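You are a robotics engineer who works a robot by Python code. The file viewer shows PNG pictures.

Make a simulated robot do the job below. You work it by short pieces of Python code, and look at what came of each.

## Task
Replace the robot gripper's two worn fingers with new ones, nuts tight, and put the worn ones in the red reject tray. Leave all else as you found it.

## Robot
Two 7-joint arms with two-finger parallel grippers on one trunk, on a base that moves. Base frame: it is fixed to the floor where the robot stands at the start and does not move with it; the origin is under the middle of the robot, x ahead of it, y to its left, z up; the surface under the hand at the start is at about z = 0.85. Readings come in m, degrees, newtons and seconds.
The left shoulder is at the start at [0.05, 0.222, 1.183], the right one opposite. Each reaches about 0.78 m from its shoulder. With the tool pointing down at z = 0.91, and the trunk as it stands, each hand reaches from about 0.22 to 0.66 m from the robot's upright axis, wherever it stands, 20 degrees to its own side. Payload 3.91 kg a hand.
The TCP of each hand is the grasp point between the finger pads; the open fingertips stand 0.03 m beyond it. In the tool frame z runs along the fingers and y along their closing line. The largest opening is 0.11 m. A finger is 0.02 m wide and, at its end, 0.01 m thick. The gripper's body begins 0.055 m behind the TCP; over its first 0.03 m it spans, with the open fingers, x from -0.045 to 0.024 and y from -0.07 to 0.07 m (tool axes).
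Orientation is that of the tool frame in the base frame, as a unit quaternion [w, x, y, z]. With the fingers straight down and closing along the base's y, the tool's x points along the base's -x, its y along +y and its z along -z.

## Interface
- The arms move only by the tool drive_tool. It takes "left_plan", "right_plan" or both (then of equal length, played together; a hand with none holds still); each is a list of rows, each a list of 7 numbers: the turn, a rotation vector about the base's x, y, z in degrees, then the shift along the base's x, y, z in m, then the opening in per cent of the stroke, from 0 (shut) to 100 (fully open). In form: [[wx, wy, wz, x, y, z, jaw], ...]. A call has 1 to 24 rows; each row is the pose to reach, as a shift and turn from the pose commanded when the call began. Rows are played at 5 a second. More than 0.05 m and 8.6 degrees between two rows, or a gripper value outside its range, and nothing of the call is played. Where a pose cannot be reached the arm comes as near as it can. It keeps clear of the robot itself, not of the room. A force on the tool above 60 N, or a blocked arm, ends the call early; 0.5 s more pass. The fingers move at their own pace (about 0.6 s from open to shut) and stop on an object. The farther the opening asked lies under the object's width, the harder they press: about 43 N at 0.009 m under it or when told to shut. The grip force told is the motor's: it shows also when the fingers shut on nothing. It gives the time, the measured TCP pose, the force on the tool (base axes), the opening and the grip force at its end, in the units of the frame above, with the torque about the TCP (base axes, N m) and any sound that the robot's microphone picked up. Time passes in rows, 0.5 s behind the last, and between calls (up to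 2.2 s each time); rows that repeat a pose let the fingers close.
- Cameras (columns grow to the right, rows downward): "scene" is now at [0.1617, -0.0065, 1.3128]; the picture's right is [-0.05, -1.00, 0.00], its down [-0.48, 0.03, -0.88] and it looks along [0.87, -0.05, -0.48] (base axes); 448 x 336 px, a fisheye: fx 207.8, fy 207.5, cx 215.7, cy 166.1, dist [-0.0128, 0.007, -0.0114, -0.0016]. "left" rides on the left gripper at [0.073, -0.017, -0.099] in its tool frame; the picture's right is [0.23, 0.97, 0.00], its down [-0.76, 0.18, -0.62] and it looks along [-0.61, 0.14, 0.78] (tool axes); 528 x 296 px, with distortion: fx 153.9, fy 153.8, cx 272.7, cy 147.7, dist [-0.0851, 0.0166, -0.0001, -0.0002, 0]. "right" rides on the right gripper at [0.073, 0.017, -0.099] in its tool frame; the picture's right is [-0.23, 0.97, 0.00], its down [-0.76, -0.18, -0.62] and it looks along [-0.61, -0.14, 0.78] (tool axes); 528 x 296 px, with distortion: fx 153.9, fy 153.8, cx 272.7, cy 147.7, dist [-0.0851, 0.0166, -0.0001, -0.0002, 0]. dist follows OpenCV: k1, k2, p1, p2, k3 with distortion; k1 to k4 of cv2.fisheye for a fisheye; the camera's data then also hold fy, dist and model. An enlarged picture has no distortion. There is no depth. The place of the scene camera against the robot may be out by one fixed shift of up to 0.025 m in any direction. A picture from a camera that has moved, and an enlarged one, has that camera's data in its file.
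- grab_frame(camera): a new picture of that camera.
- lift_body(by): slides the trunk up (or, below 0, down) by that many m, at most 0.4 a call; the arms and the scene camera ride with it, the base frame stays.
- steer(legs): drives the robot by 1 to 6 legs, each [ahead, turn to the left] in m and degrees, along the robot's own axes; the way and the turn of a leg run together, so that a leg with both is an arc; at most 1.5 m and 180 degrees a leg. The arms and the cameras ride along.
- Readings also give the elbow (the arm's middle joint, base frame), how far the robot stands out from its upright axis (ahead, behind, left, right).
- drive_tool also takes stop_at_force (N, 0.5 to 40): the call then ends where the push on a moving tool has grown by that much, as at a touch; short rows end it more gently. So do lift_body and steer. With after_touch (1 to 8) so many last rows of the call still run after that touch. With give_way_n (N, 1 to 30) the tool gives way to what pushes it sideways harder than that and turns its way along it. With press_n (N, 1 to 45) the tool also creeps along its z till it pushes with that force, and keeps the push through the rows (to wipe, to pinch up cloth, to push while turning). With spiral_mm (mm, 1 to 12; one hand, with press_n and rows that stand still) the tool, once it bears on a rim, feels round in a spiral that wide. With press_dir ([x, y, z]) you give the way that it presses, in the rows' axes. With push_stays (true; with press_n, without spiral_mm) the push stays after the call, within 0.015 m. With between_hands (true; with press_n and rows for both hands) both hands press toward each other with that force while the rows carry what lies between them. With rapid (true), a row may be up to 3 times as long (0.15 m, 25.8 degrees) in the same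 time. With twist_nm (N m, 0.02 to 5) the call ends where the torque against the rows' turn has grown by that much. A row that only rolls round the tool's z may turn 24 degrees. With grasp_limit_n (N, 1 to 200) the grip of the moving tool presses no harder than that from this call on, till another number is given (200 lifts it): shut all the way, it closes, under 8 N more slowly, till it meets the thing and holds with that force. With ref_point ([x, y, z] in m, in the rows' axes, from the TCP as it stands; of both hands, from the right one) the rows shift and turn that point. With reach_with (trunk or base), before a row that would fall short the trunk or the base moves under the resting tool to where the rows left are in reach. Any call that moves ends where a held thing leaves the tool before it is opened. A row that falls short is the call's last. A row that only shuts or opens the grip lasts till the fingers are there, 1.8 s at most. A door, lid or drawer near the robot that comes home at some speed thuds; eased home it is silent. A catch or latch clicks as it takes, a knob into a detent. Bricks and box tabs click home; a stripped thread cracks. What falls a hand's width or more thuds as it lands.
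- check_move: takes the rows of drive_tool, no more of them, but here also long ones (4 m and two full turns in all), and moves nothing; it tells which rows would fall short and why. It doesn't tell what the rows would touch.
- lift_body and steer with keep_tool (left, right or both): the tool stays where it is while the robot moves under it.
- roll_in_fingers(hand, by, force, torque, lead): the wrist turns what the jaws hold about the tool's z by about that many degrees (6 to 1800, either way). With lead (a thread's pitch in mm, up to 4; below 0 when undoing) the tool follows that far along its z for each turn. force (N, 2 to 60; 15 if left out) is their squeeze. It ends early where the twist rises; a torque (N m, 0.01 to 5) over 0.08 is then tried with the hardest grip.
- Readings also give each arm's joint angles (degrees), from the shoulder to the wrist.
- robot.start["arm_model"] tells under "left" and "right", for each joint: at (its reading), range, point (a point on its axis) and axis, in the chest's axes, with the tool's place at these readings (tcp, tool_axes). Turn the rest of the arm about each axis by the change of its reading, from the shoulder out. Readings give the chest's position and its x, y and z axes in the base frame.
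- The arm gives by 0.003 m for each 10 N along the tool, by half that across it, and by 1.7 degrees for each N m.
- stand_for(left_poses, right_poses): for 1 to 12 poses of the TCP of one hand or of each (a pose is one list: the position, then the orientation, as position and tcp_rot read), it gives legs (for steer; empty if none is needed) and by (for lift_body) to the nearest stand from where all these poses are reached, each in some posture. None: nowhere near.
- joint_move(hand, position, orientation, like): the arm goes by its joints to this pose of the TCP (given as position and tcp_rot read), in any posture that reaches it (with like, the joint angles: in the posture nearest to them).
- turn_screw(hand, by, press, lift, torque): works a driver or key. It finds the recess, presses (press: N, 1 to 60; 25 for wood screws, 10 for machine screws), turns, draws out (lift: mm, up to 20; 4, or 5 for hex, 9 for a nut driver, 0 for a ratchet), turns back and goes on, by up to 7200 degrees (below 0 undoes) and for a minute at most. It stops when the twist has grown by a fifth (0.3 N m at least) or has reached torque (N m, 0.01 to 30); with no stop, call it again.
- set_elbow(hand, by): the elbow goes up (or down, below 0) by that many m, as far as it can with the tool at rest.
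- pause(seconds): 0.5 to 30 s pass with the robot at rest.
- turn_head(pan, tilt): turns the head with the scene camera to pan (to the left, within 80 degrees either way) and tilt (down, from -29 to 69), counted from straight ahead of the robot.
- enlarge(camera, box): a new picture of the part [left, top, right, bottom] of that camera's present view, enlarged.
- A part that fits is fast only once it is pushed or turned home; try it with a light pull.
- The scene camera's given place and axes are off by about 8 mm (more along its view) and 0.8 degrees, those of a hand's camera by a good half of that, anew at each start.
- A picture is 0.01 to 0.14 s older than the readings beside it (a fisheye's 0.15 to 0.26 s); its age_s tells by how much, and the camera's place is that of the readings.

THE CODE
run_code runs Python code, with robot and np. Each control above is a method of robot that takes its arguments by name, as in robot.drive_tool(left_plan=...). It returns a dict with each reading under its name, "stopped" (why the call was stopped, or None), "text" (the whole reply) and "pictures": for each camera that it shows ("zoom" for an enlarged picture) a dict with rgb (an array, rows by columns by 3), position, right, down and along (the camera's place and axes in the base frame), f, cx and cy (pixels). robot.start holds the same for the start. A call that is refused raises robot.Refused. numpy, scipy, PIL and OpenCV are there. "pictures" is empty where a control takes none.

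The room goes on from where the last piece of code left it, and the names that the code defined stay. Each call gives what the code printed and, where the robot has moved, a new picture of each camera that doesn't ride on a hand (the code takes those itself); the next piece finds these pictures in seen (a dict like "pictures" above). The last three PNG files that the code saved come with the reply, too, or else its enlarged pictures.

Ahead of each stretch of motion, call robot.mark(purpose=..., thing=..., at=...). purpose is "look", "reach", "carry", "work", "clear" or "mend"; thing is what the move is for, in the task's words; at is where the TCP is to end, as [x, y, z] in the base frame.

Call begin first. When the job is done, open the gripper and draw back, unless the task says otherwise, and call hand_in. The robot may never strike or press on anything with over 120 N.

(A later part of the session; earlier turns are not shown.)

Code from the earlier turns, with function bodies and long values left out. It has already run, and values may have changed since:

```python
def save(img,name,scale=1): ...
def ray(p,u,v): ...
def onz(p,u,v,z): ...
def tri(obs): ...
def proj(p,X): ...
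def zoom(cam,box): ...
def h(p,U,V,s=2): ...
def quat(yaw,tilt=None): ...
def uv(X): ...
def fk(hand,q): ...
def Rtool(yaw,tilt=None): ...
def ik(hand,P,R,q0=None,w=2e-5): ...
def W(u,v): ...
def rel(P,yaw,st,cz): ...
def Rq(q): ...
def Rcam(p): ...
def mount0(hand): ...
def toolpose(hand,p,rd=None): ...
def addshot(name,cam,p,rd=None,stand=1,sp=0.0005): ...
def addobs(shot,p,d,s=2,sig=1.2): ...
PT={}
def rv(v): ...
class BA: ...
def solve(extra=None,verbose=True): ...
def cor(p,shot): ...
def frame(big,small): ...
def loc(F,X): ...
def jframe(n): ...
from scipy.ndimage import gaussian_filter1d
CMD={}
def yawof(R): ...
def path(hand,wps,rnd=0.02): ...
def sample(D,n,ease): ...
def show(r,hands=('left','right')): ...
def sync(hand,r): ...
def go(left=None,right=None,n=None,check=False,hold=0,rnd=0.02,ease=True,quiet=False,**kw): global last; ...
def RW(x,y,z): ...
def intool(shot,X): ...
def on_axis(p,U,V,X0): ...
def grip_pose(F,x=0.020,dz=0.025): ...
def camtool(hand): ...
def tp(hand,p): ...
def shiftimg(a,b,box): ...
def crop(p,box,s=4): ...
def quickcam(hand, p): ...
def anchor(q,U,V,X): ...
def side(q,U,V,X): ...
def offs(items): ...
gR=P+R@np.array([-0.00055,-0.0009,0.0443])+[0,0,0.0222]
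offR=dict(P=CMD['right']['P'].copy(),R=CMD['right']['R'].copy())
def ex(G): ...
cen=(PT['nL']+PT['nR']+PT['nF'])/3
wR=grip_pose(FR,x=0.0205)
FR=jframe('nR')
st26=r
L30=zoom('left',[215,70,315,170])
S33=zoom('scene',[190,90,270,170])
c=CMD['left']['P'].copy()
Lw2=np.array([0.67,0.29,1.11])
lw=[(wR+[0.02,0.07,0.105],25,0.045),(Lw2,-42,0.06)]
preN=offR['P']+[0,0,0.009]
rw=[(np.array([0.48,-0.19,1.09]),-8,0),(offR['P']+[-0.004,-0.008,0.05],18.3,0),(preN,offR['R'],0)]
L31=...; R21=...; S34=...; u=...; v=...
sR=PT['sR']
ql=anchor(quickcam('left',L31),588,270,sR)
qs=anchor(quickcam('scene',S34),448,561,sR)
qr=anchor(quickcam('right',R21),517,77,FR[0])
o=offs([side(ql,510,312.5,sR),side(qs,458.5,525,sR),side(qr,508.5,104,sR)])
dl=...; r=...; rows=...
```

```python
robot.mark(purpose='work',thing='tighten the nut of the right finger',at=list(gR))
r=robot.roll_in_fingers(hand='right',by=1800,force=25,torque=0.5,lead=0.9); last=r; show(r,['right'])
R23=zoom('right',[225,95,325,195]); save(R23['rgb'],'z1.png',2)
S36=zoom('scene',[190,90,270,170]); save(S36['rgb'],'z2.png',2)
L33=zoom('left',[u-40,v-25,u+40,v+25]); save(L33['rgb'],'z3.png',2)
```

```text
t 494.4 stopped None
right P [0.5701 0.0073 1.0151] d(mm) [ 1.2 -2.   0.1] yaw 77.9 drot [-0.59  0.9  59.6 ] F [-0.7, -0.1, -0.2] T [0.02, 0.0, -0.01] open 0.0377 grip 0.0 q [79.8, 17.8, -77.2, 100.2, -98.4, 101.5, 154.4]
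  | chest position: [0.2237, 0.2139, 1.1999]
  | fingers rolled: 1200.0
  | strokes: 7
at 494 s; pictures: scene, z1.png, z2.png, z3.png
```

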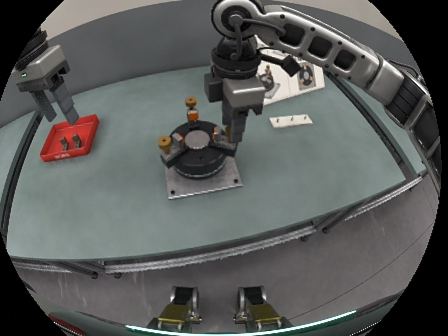

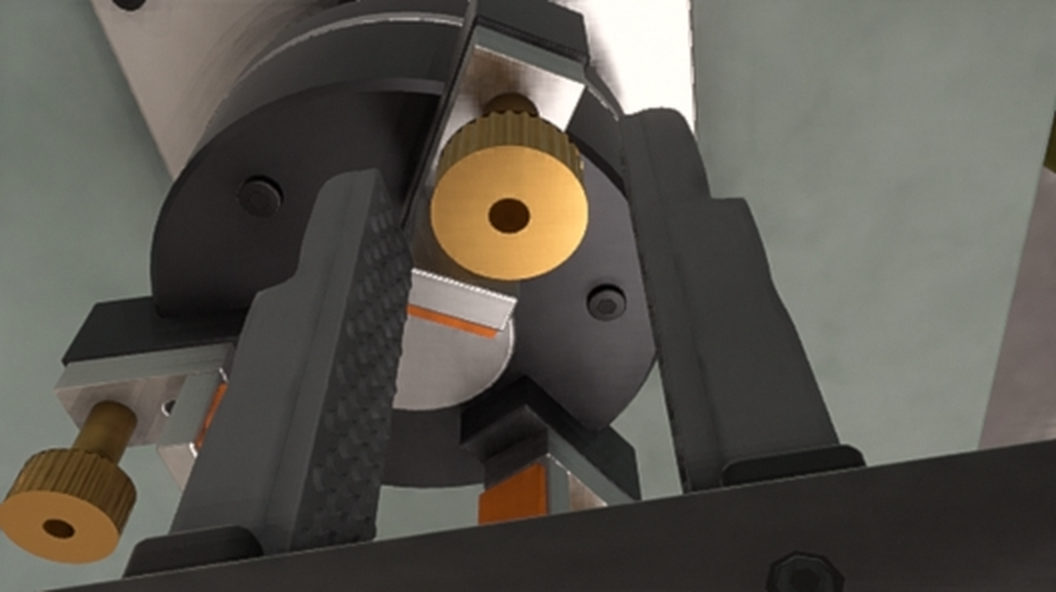

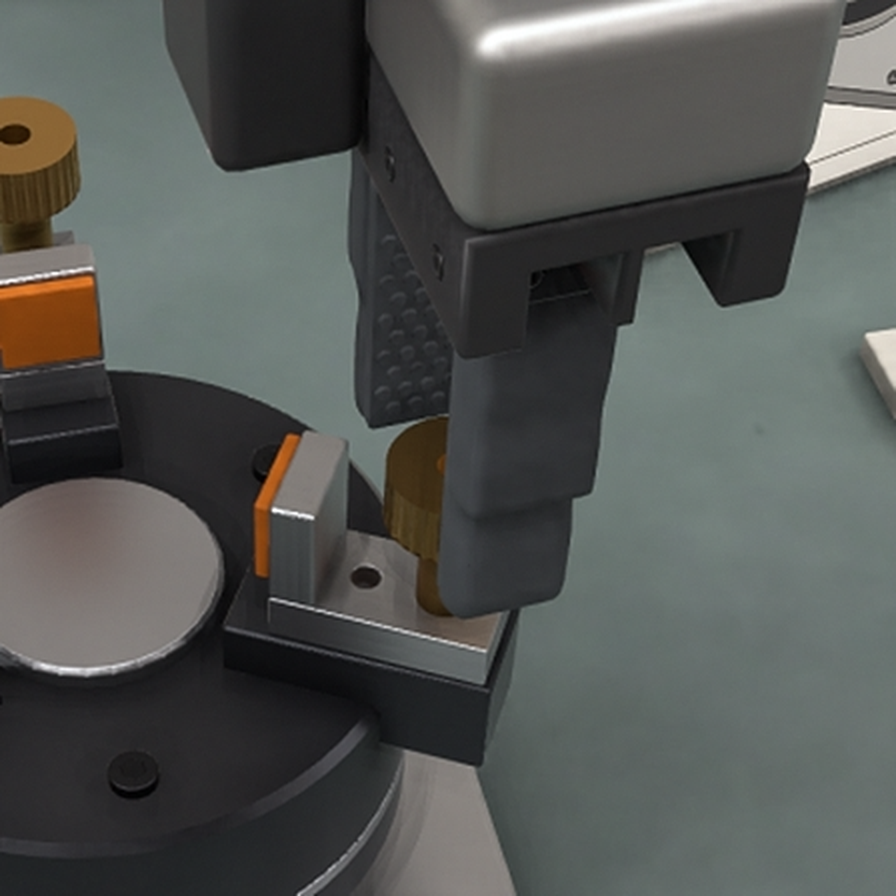

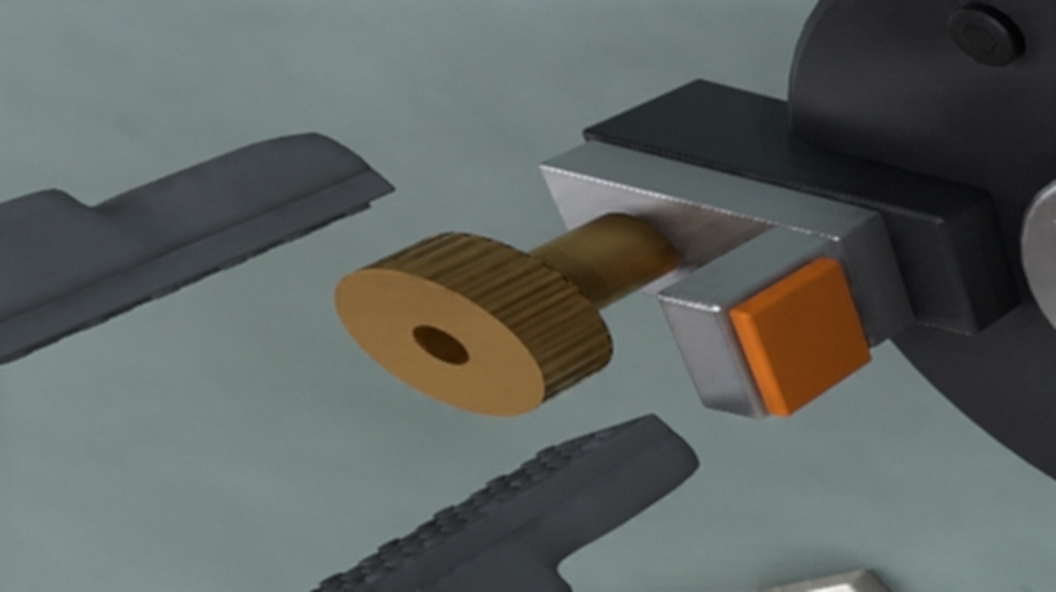

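```python
print('height',on_axis(ql,441,344,PT['nR']))
r=robot.roll_in_fingers(hand='right',by=720,force=25,torque=0.5,lead=0.9); last=r; show(r,['right']);st29=r
R24=zoom('right',[225,95,325,195]); save(R24['rgb'],'z1.png',2)
S37=zoom('scene',[190,90,270,170]); save(S37['rgb'],'z2.png',2)
L34=zoom('left',[u-40,v-25,u+40,v+25]); save(L34['rgb'],'z3.png',2)
```

```text
height (np.float64(0.0005105022636333472), np.float64(0.00022925065875362312))
t 527.1 stopped it turns too hard, or the strokes slip, at about 0.35 N m
right P [0.57   0.0075 1.0149] d(mm) [ 1.1 -1.8 -0.1] yaw 100.5 drot [-0.77  0.91 82.24] F [0.3, 0.2, -1.0] T [-0.01, -0.04, 0.0] open 0.037 grip 0.0 q [80.9, 18.0, -78.5, 100.3, -97.6, 100.3, 132.0]
  | chest position: [0.2237, 0.2139, 1.1999]
  | fingers rolled: 320.0
  | strokes: 4
  | stopped: it turns too hard, or the strokes slip, at about 0.35 N m
at 527 s; pictures: scene, z1.png, z2.png, z3.png
```

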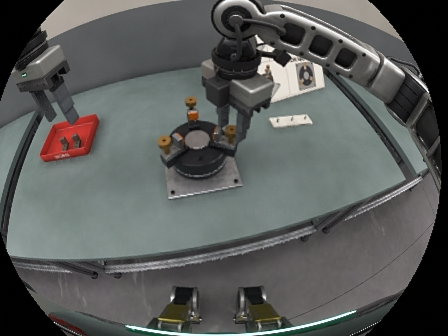

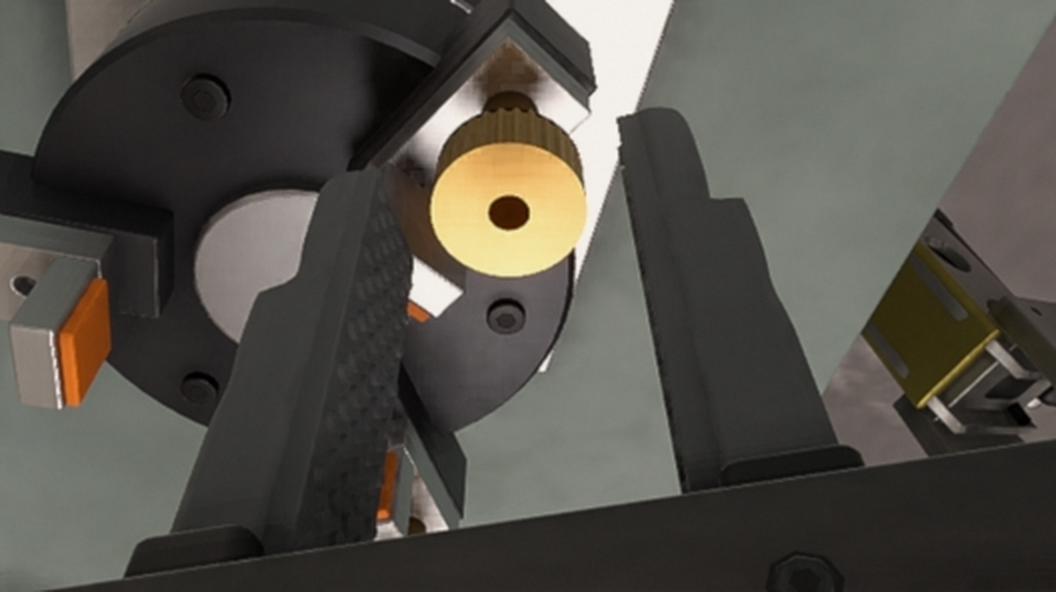

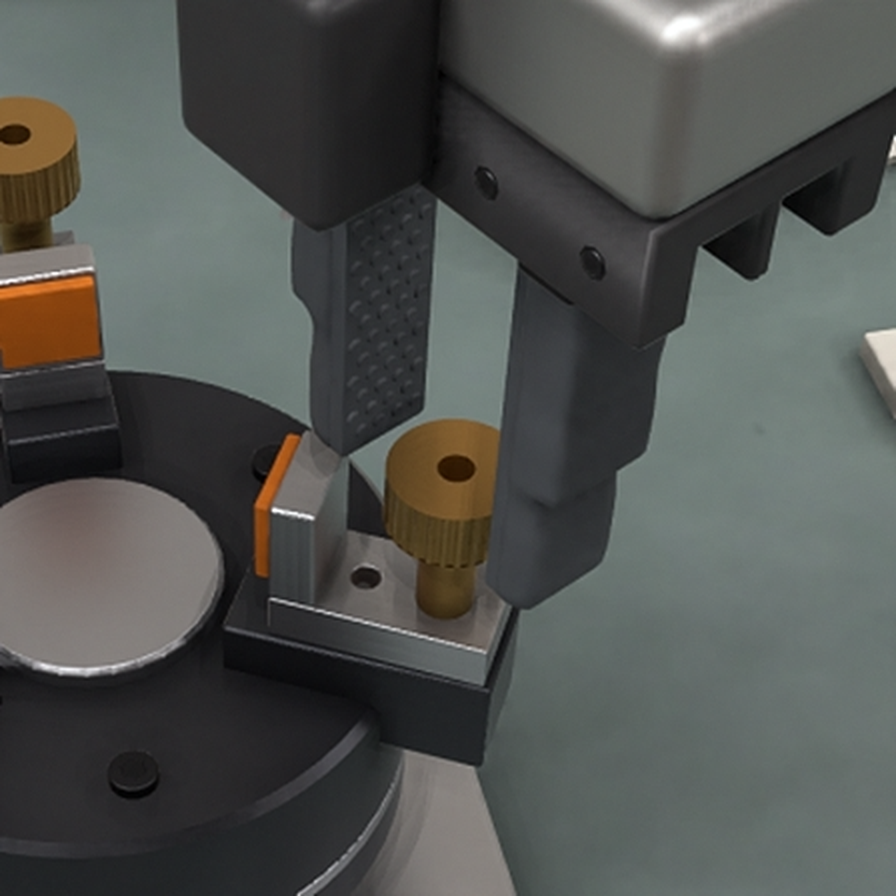

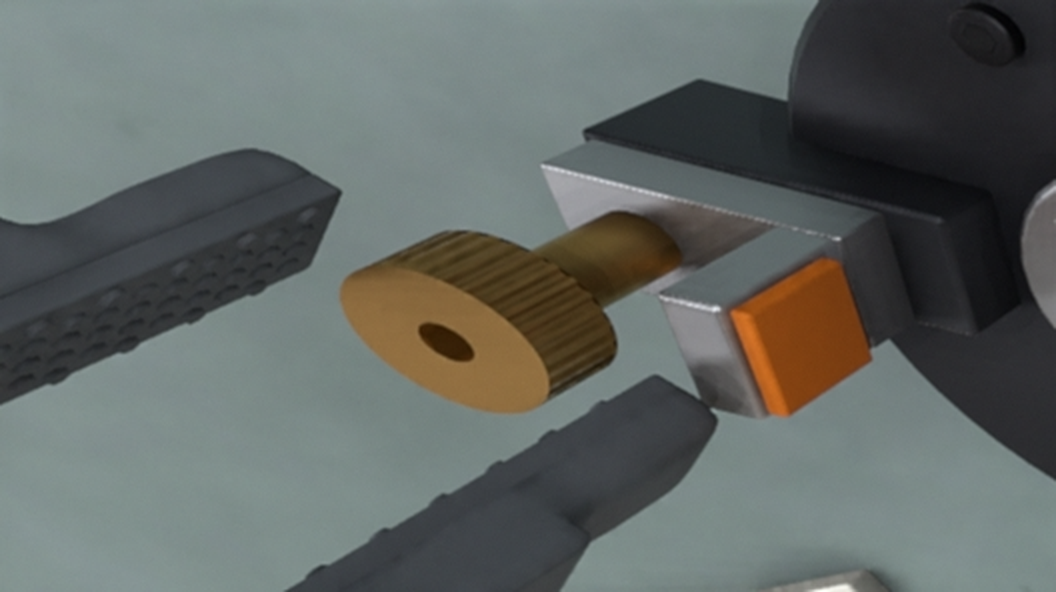

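```python
print('height',on_axis(ql,446,342,PT['nR']),on_axis(qs,456,468,PT['nR']))
CMD['right']['P'],CMD['right']['R']=toolpose('right',R24,st29);CMD['right']['jaw']=0.037/0.11*100
c=CMD['right']['P']+[0,0,-0.0012];R_=CMD['right']['R'].copy()
r=go(right=[(c,R_,0.030)],n=1,quiet=True,grasp_limit_n=200)
r=go(right=[(c,R_,0.0)],n=1,quiet=True)
La=zoom('left',[u-40,v-25,u+40,v+25])
r=go(right=[(c,rv(np.radians([0,0,-14]))@R_,0.0)],n=7,ease=False,twist_nm=0.5);st30=r
Lb=zoom('left',[u-40,v-25,u+40,v+25])
save(np.vstack([La['rgb'],Lb['rgb']]),'z1.png',2)
```

```text
height (np.float64(-0.0001952118048856176), np.float64(0.00016625720880387567)) (np.float64(2.075660561976043e-06), np.float64(3.241620728115058e-05))
t 531.4 stopped None
right P [0.5689 0.0068 1.0127] d(mm) [-1.2 -0.5 -0.6] yaw 87.4 drot [-0.15  0.17  0.82] F [-1.6, -2.6, -0.1] T [-0.02, -0.04, 0.32] open 0.0234 grip 43.5 q [80.4, 17.8, -78.2, 100.0, -98.1, 100.9, 145.1]
  | right joints allow a turn about the tool's z of: [30.0, -310.0]
  | chest position: [0.2237, 0.2136, 1.1998]
at 531 s; pictures: scene, z1.png
```

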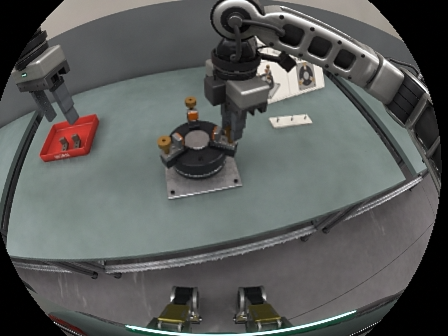

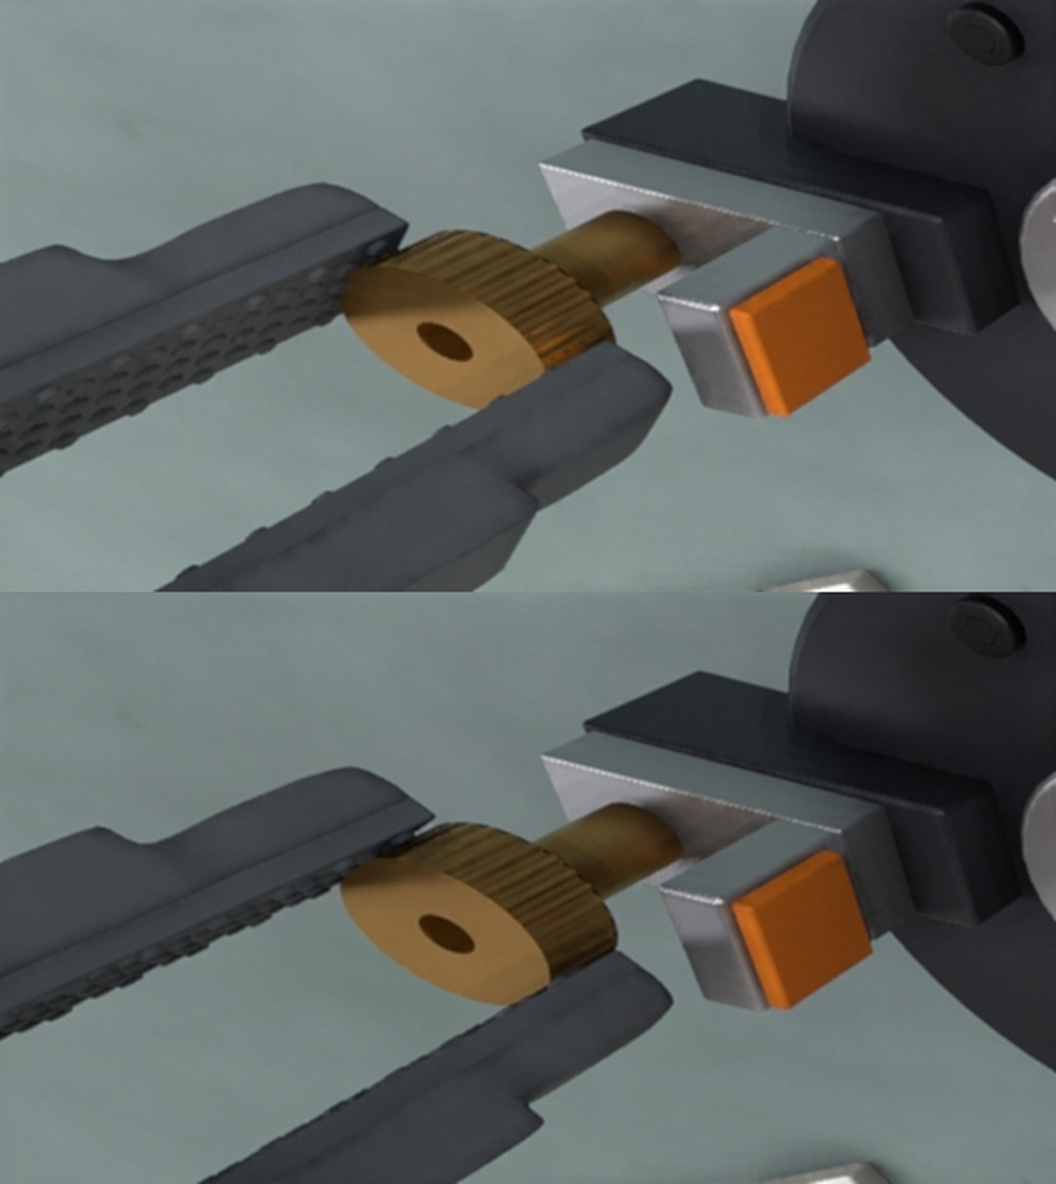

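```python
from scipy.ndimage import map_coordinates
def knurl(p,hole):
    q=anchor(quickcam('left',p),*hole,PT['nR'])
    d=(q['position']-PT['nR'])[:2];a0=np.arctan2(d[1],d[0]);A=np.radians(np.arange(-70,70,0.25));Z=np.linspace(-0.0005,-0.013,50)
    uvs=np.array([[proj(q,PT['nR']+[0.0124*np.cos(a0+a),0.0124*np.sin(a0+a),z]) for a in A] for z in Z])
    g=p['rgb'].astype(float).mean(2);return map_coordinates(g,[uvs[...,1],uvs[...,0]],order=3)
K=[knurl(p,hh) for p,hh in ((L33,(441,344)),(L34,(446,342)),(La,(445,342)),(Lb,(446,342)))]
im=np.clip(np.vstack(K)*2.2,0,255).astype(np.uint8);save(im,'z1.png',2.5)
for k in K:
    s=k[10:40].mean(0);s=(s-gaussian_filter1d(s,25))[120:400];n=np.arange(len(s))*0.25
    fr=np.linspace(20,70,501);amp=np.array([np.sum(s*np.hanning(len(s))*np.exp(-1j*np.radians(n-35)*f)) for f in fr]);i=np.argmax(abs(amp));print(fr[i],np.degrees(np.angle(amp[i])))
```

```text
61.900000000000006 86.26633768943508
62.1 148.484423947484
62.7 122.80227444703188
61.900000000000006 119.71288274281537
at 531 s; pictures: z1.png
```

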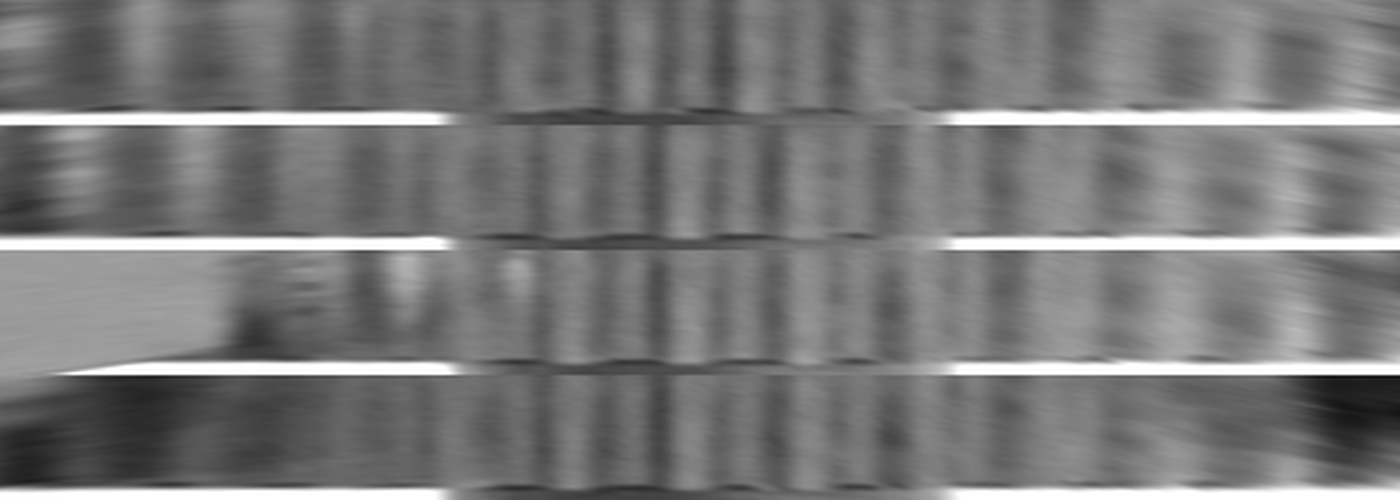

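```python
c=CMD['right']['P'].copy();Rend=RW(0.37,-0.22,1.13)
robot.mark(purpose='clear',thing='nut of the right finger',at=list(Rend))
r=go(right=[(c,None,0.045)],n=1,quiet=True)
w=[(c+[0,0,0.06],None,0.055),(Rend,None,0.09)]
r=go(right=w,check=True,rnd=0.014)
if 'every row is in reach' in r['text']:
    r=go(right=w,n=9,rnd=0.014,hold=2)
    SF=zoom('scene',[148,85,258,205]); save(SF['rgb'],'z1.png',2)
    save(zoom('scene',[30,100,110,170])['rgb'],'z2.png',2)
    q=quickcam('left',robot.grab_frame(camera='left')['pictures']['left']);uu,vv=proj(q,cen+[0,0,-0.03])
    LF=zoom('left',[uu-70,vv-55,uu+70,vv+55]); save(LF['rgb'],'z3.png',2)
```

```text
8 rows: every row is in reach
t 534.2 stopped None
right P [ 0.448  -0.154   1.1323] d(mm) [ 0.3 -0.   2.3] yaw 86.5 drot [ 0.17  0.15 -0.08] F [-0.5, 0.3, 0.0] T [0.02, -0.02, -0.03] open 0.0905 grip 0.2 q [103.3, 55.7, -80.6, 116.2, -74.4, 105.0, 128.6]
  | right joints allow a turn about the tool's z of: [40.0, -300.0]
  | chest position: [0.2236, 0.2143, 1.1999]
at 534 s; pictures: scene, z1.png, z2.png, z3.png
```

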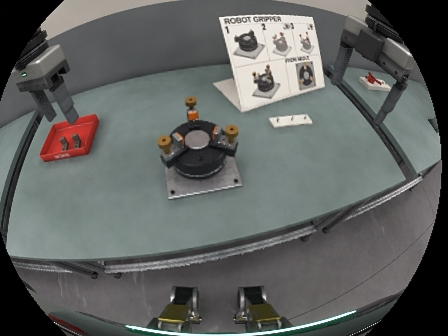

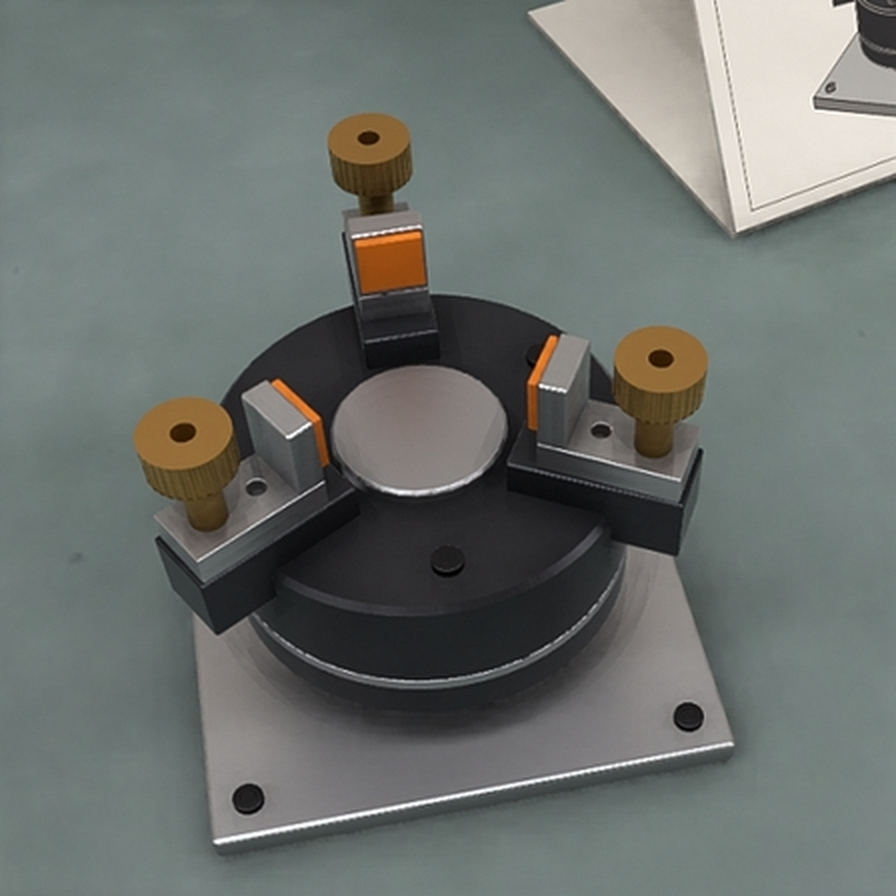

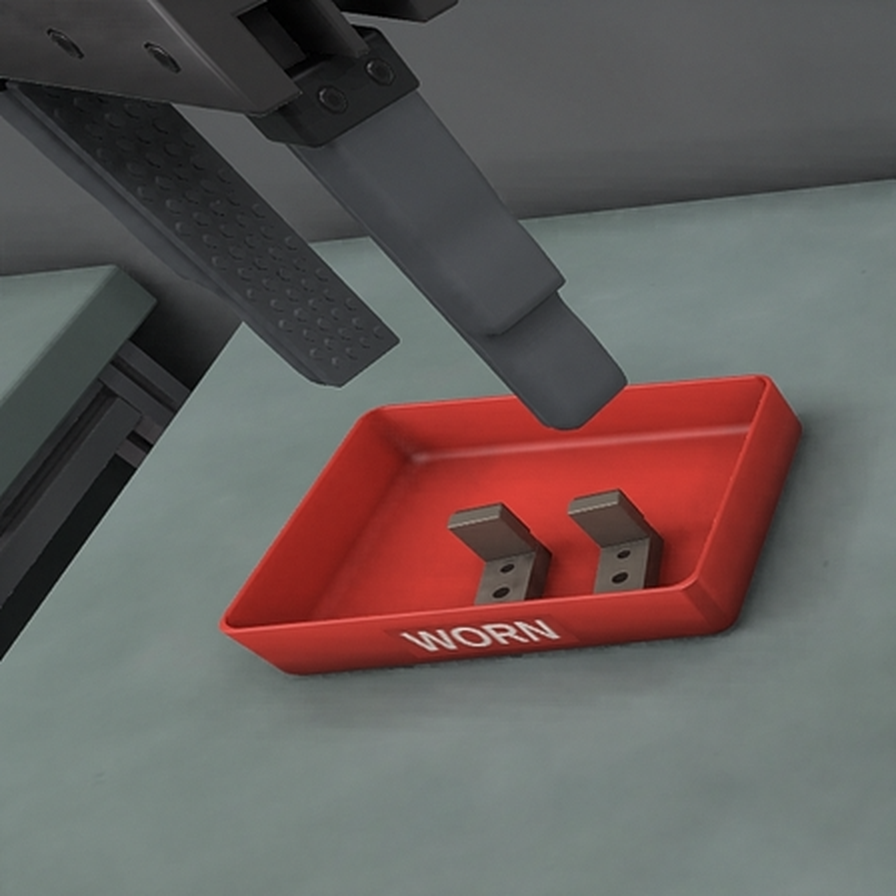

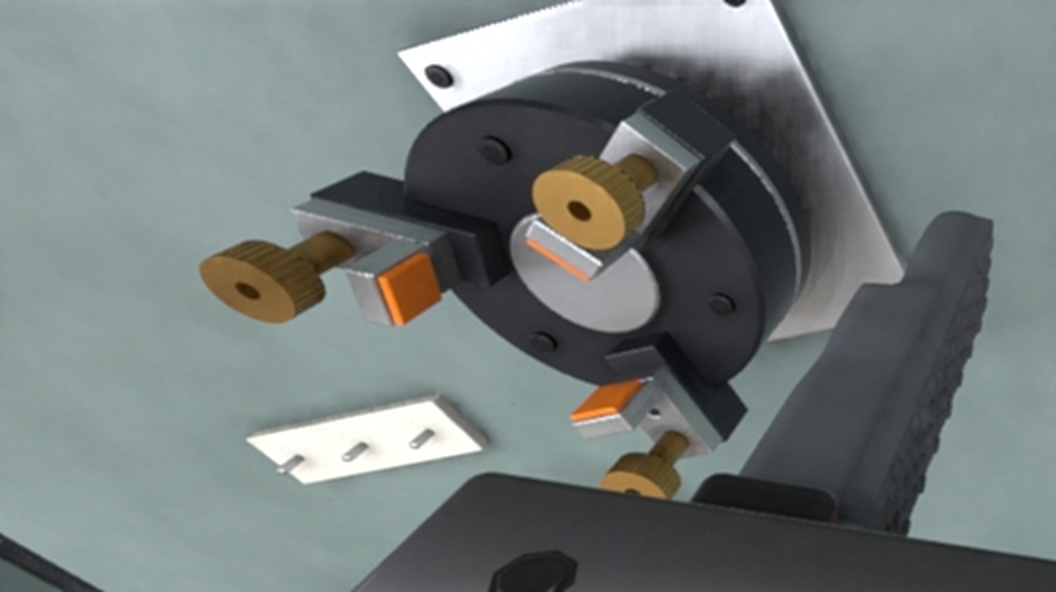

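```python
qf=anchor(quickcam('scene',SF),368,138,PT['nF'])
for n,(U,V) in dict(nL=(182,432),nR=(660,358)).items(): print(n,np.round(1000*np.array(on_axis(qf,U,V,PT[n])),2))
for n,(U,V) in dict(dL=(256,487),dR=(601,430),b1=(248,797),b2=(688,715)).items(): print(n,np.round(1000*(onz(*h(qf,U,V),PT[n][2])-PT[n]),2))
```

```text
nL [0.11 0.22]
nR [0.08 0.14]
dL [-0.38 -0.27  0.  ]
dR [ 0.3  -0.75  0.  ]
b1 [ 0.45 -0.52  0.  ]
b2 [ 0.42 -0.24  0.  ]
at 534 s; pictures: none, as the robot has not moved
```

Request:
hand_in()

```text
Handed in.
```

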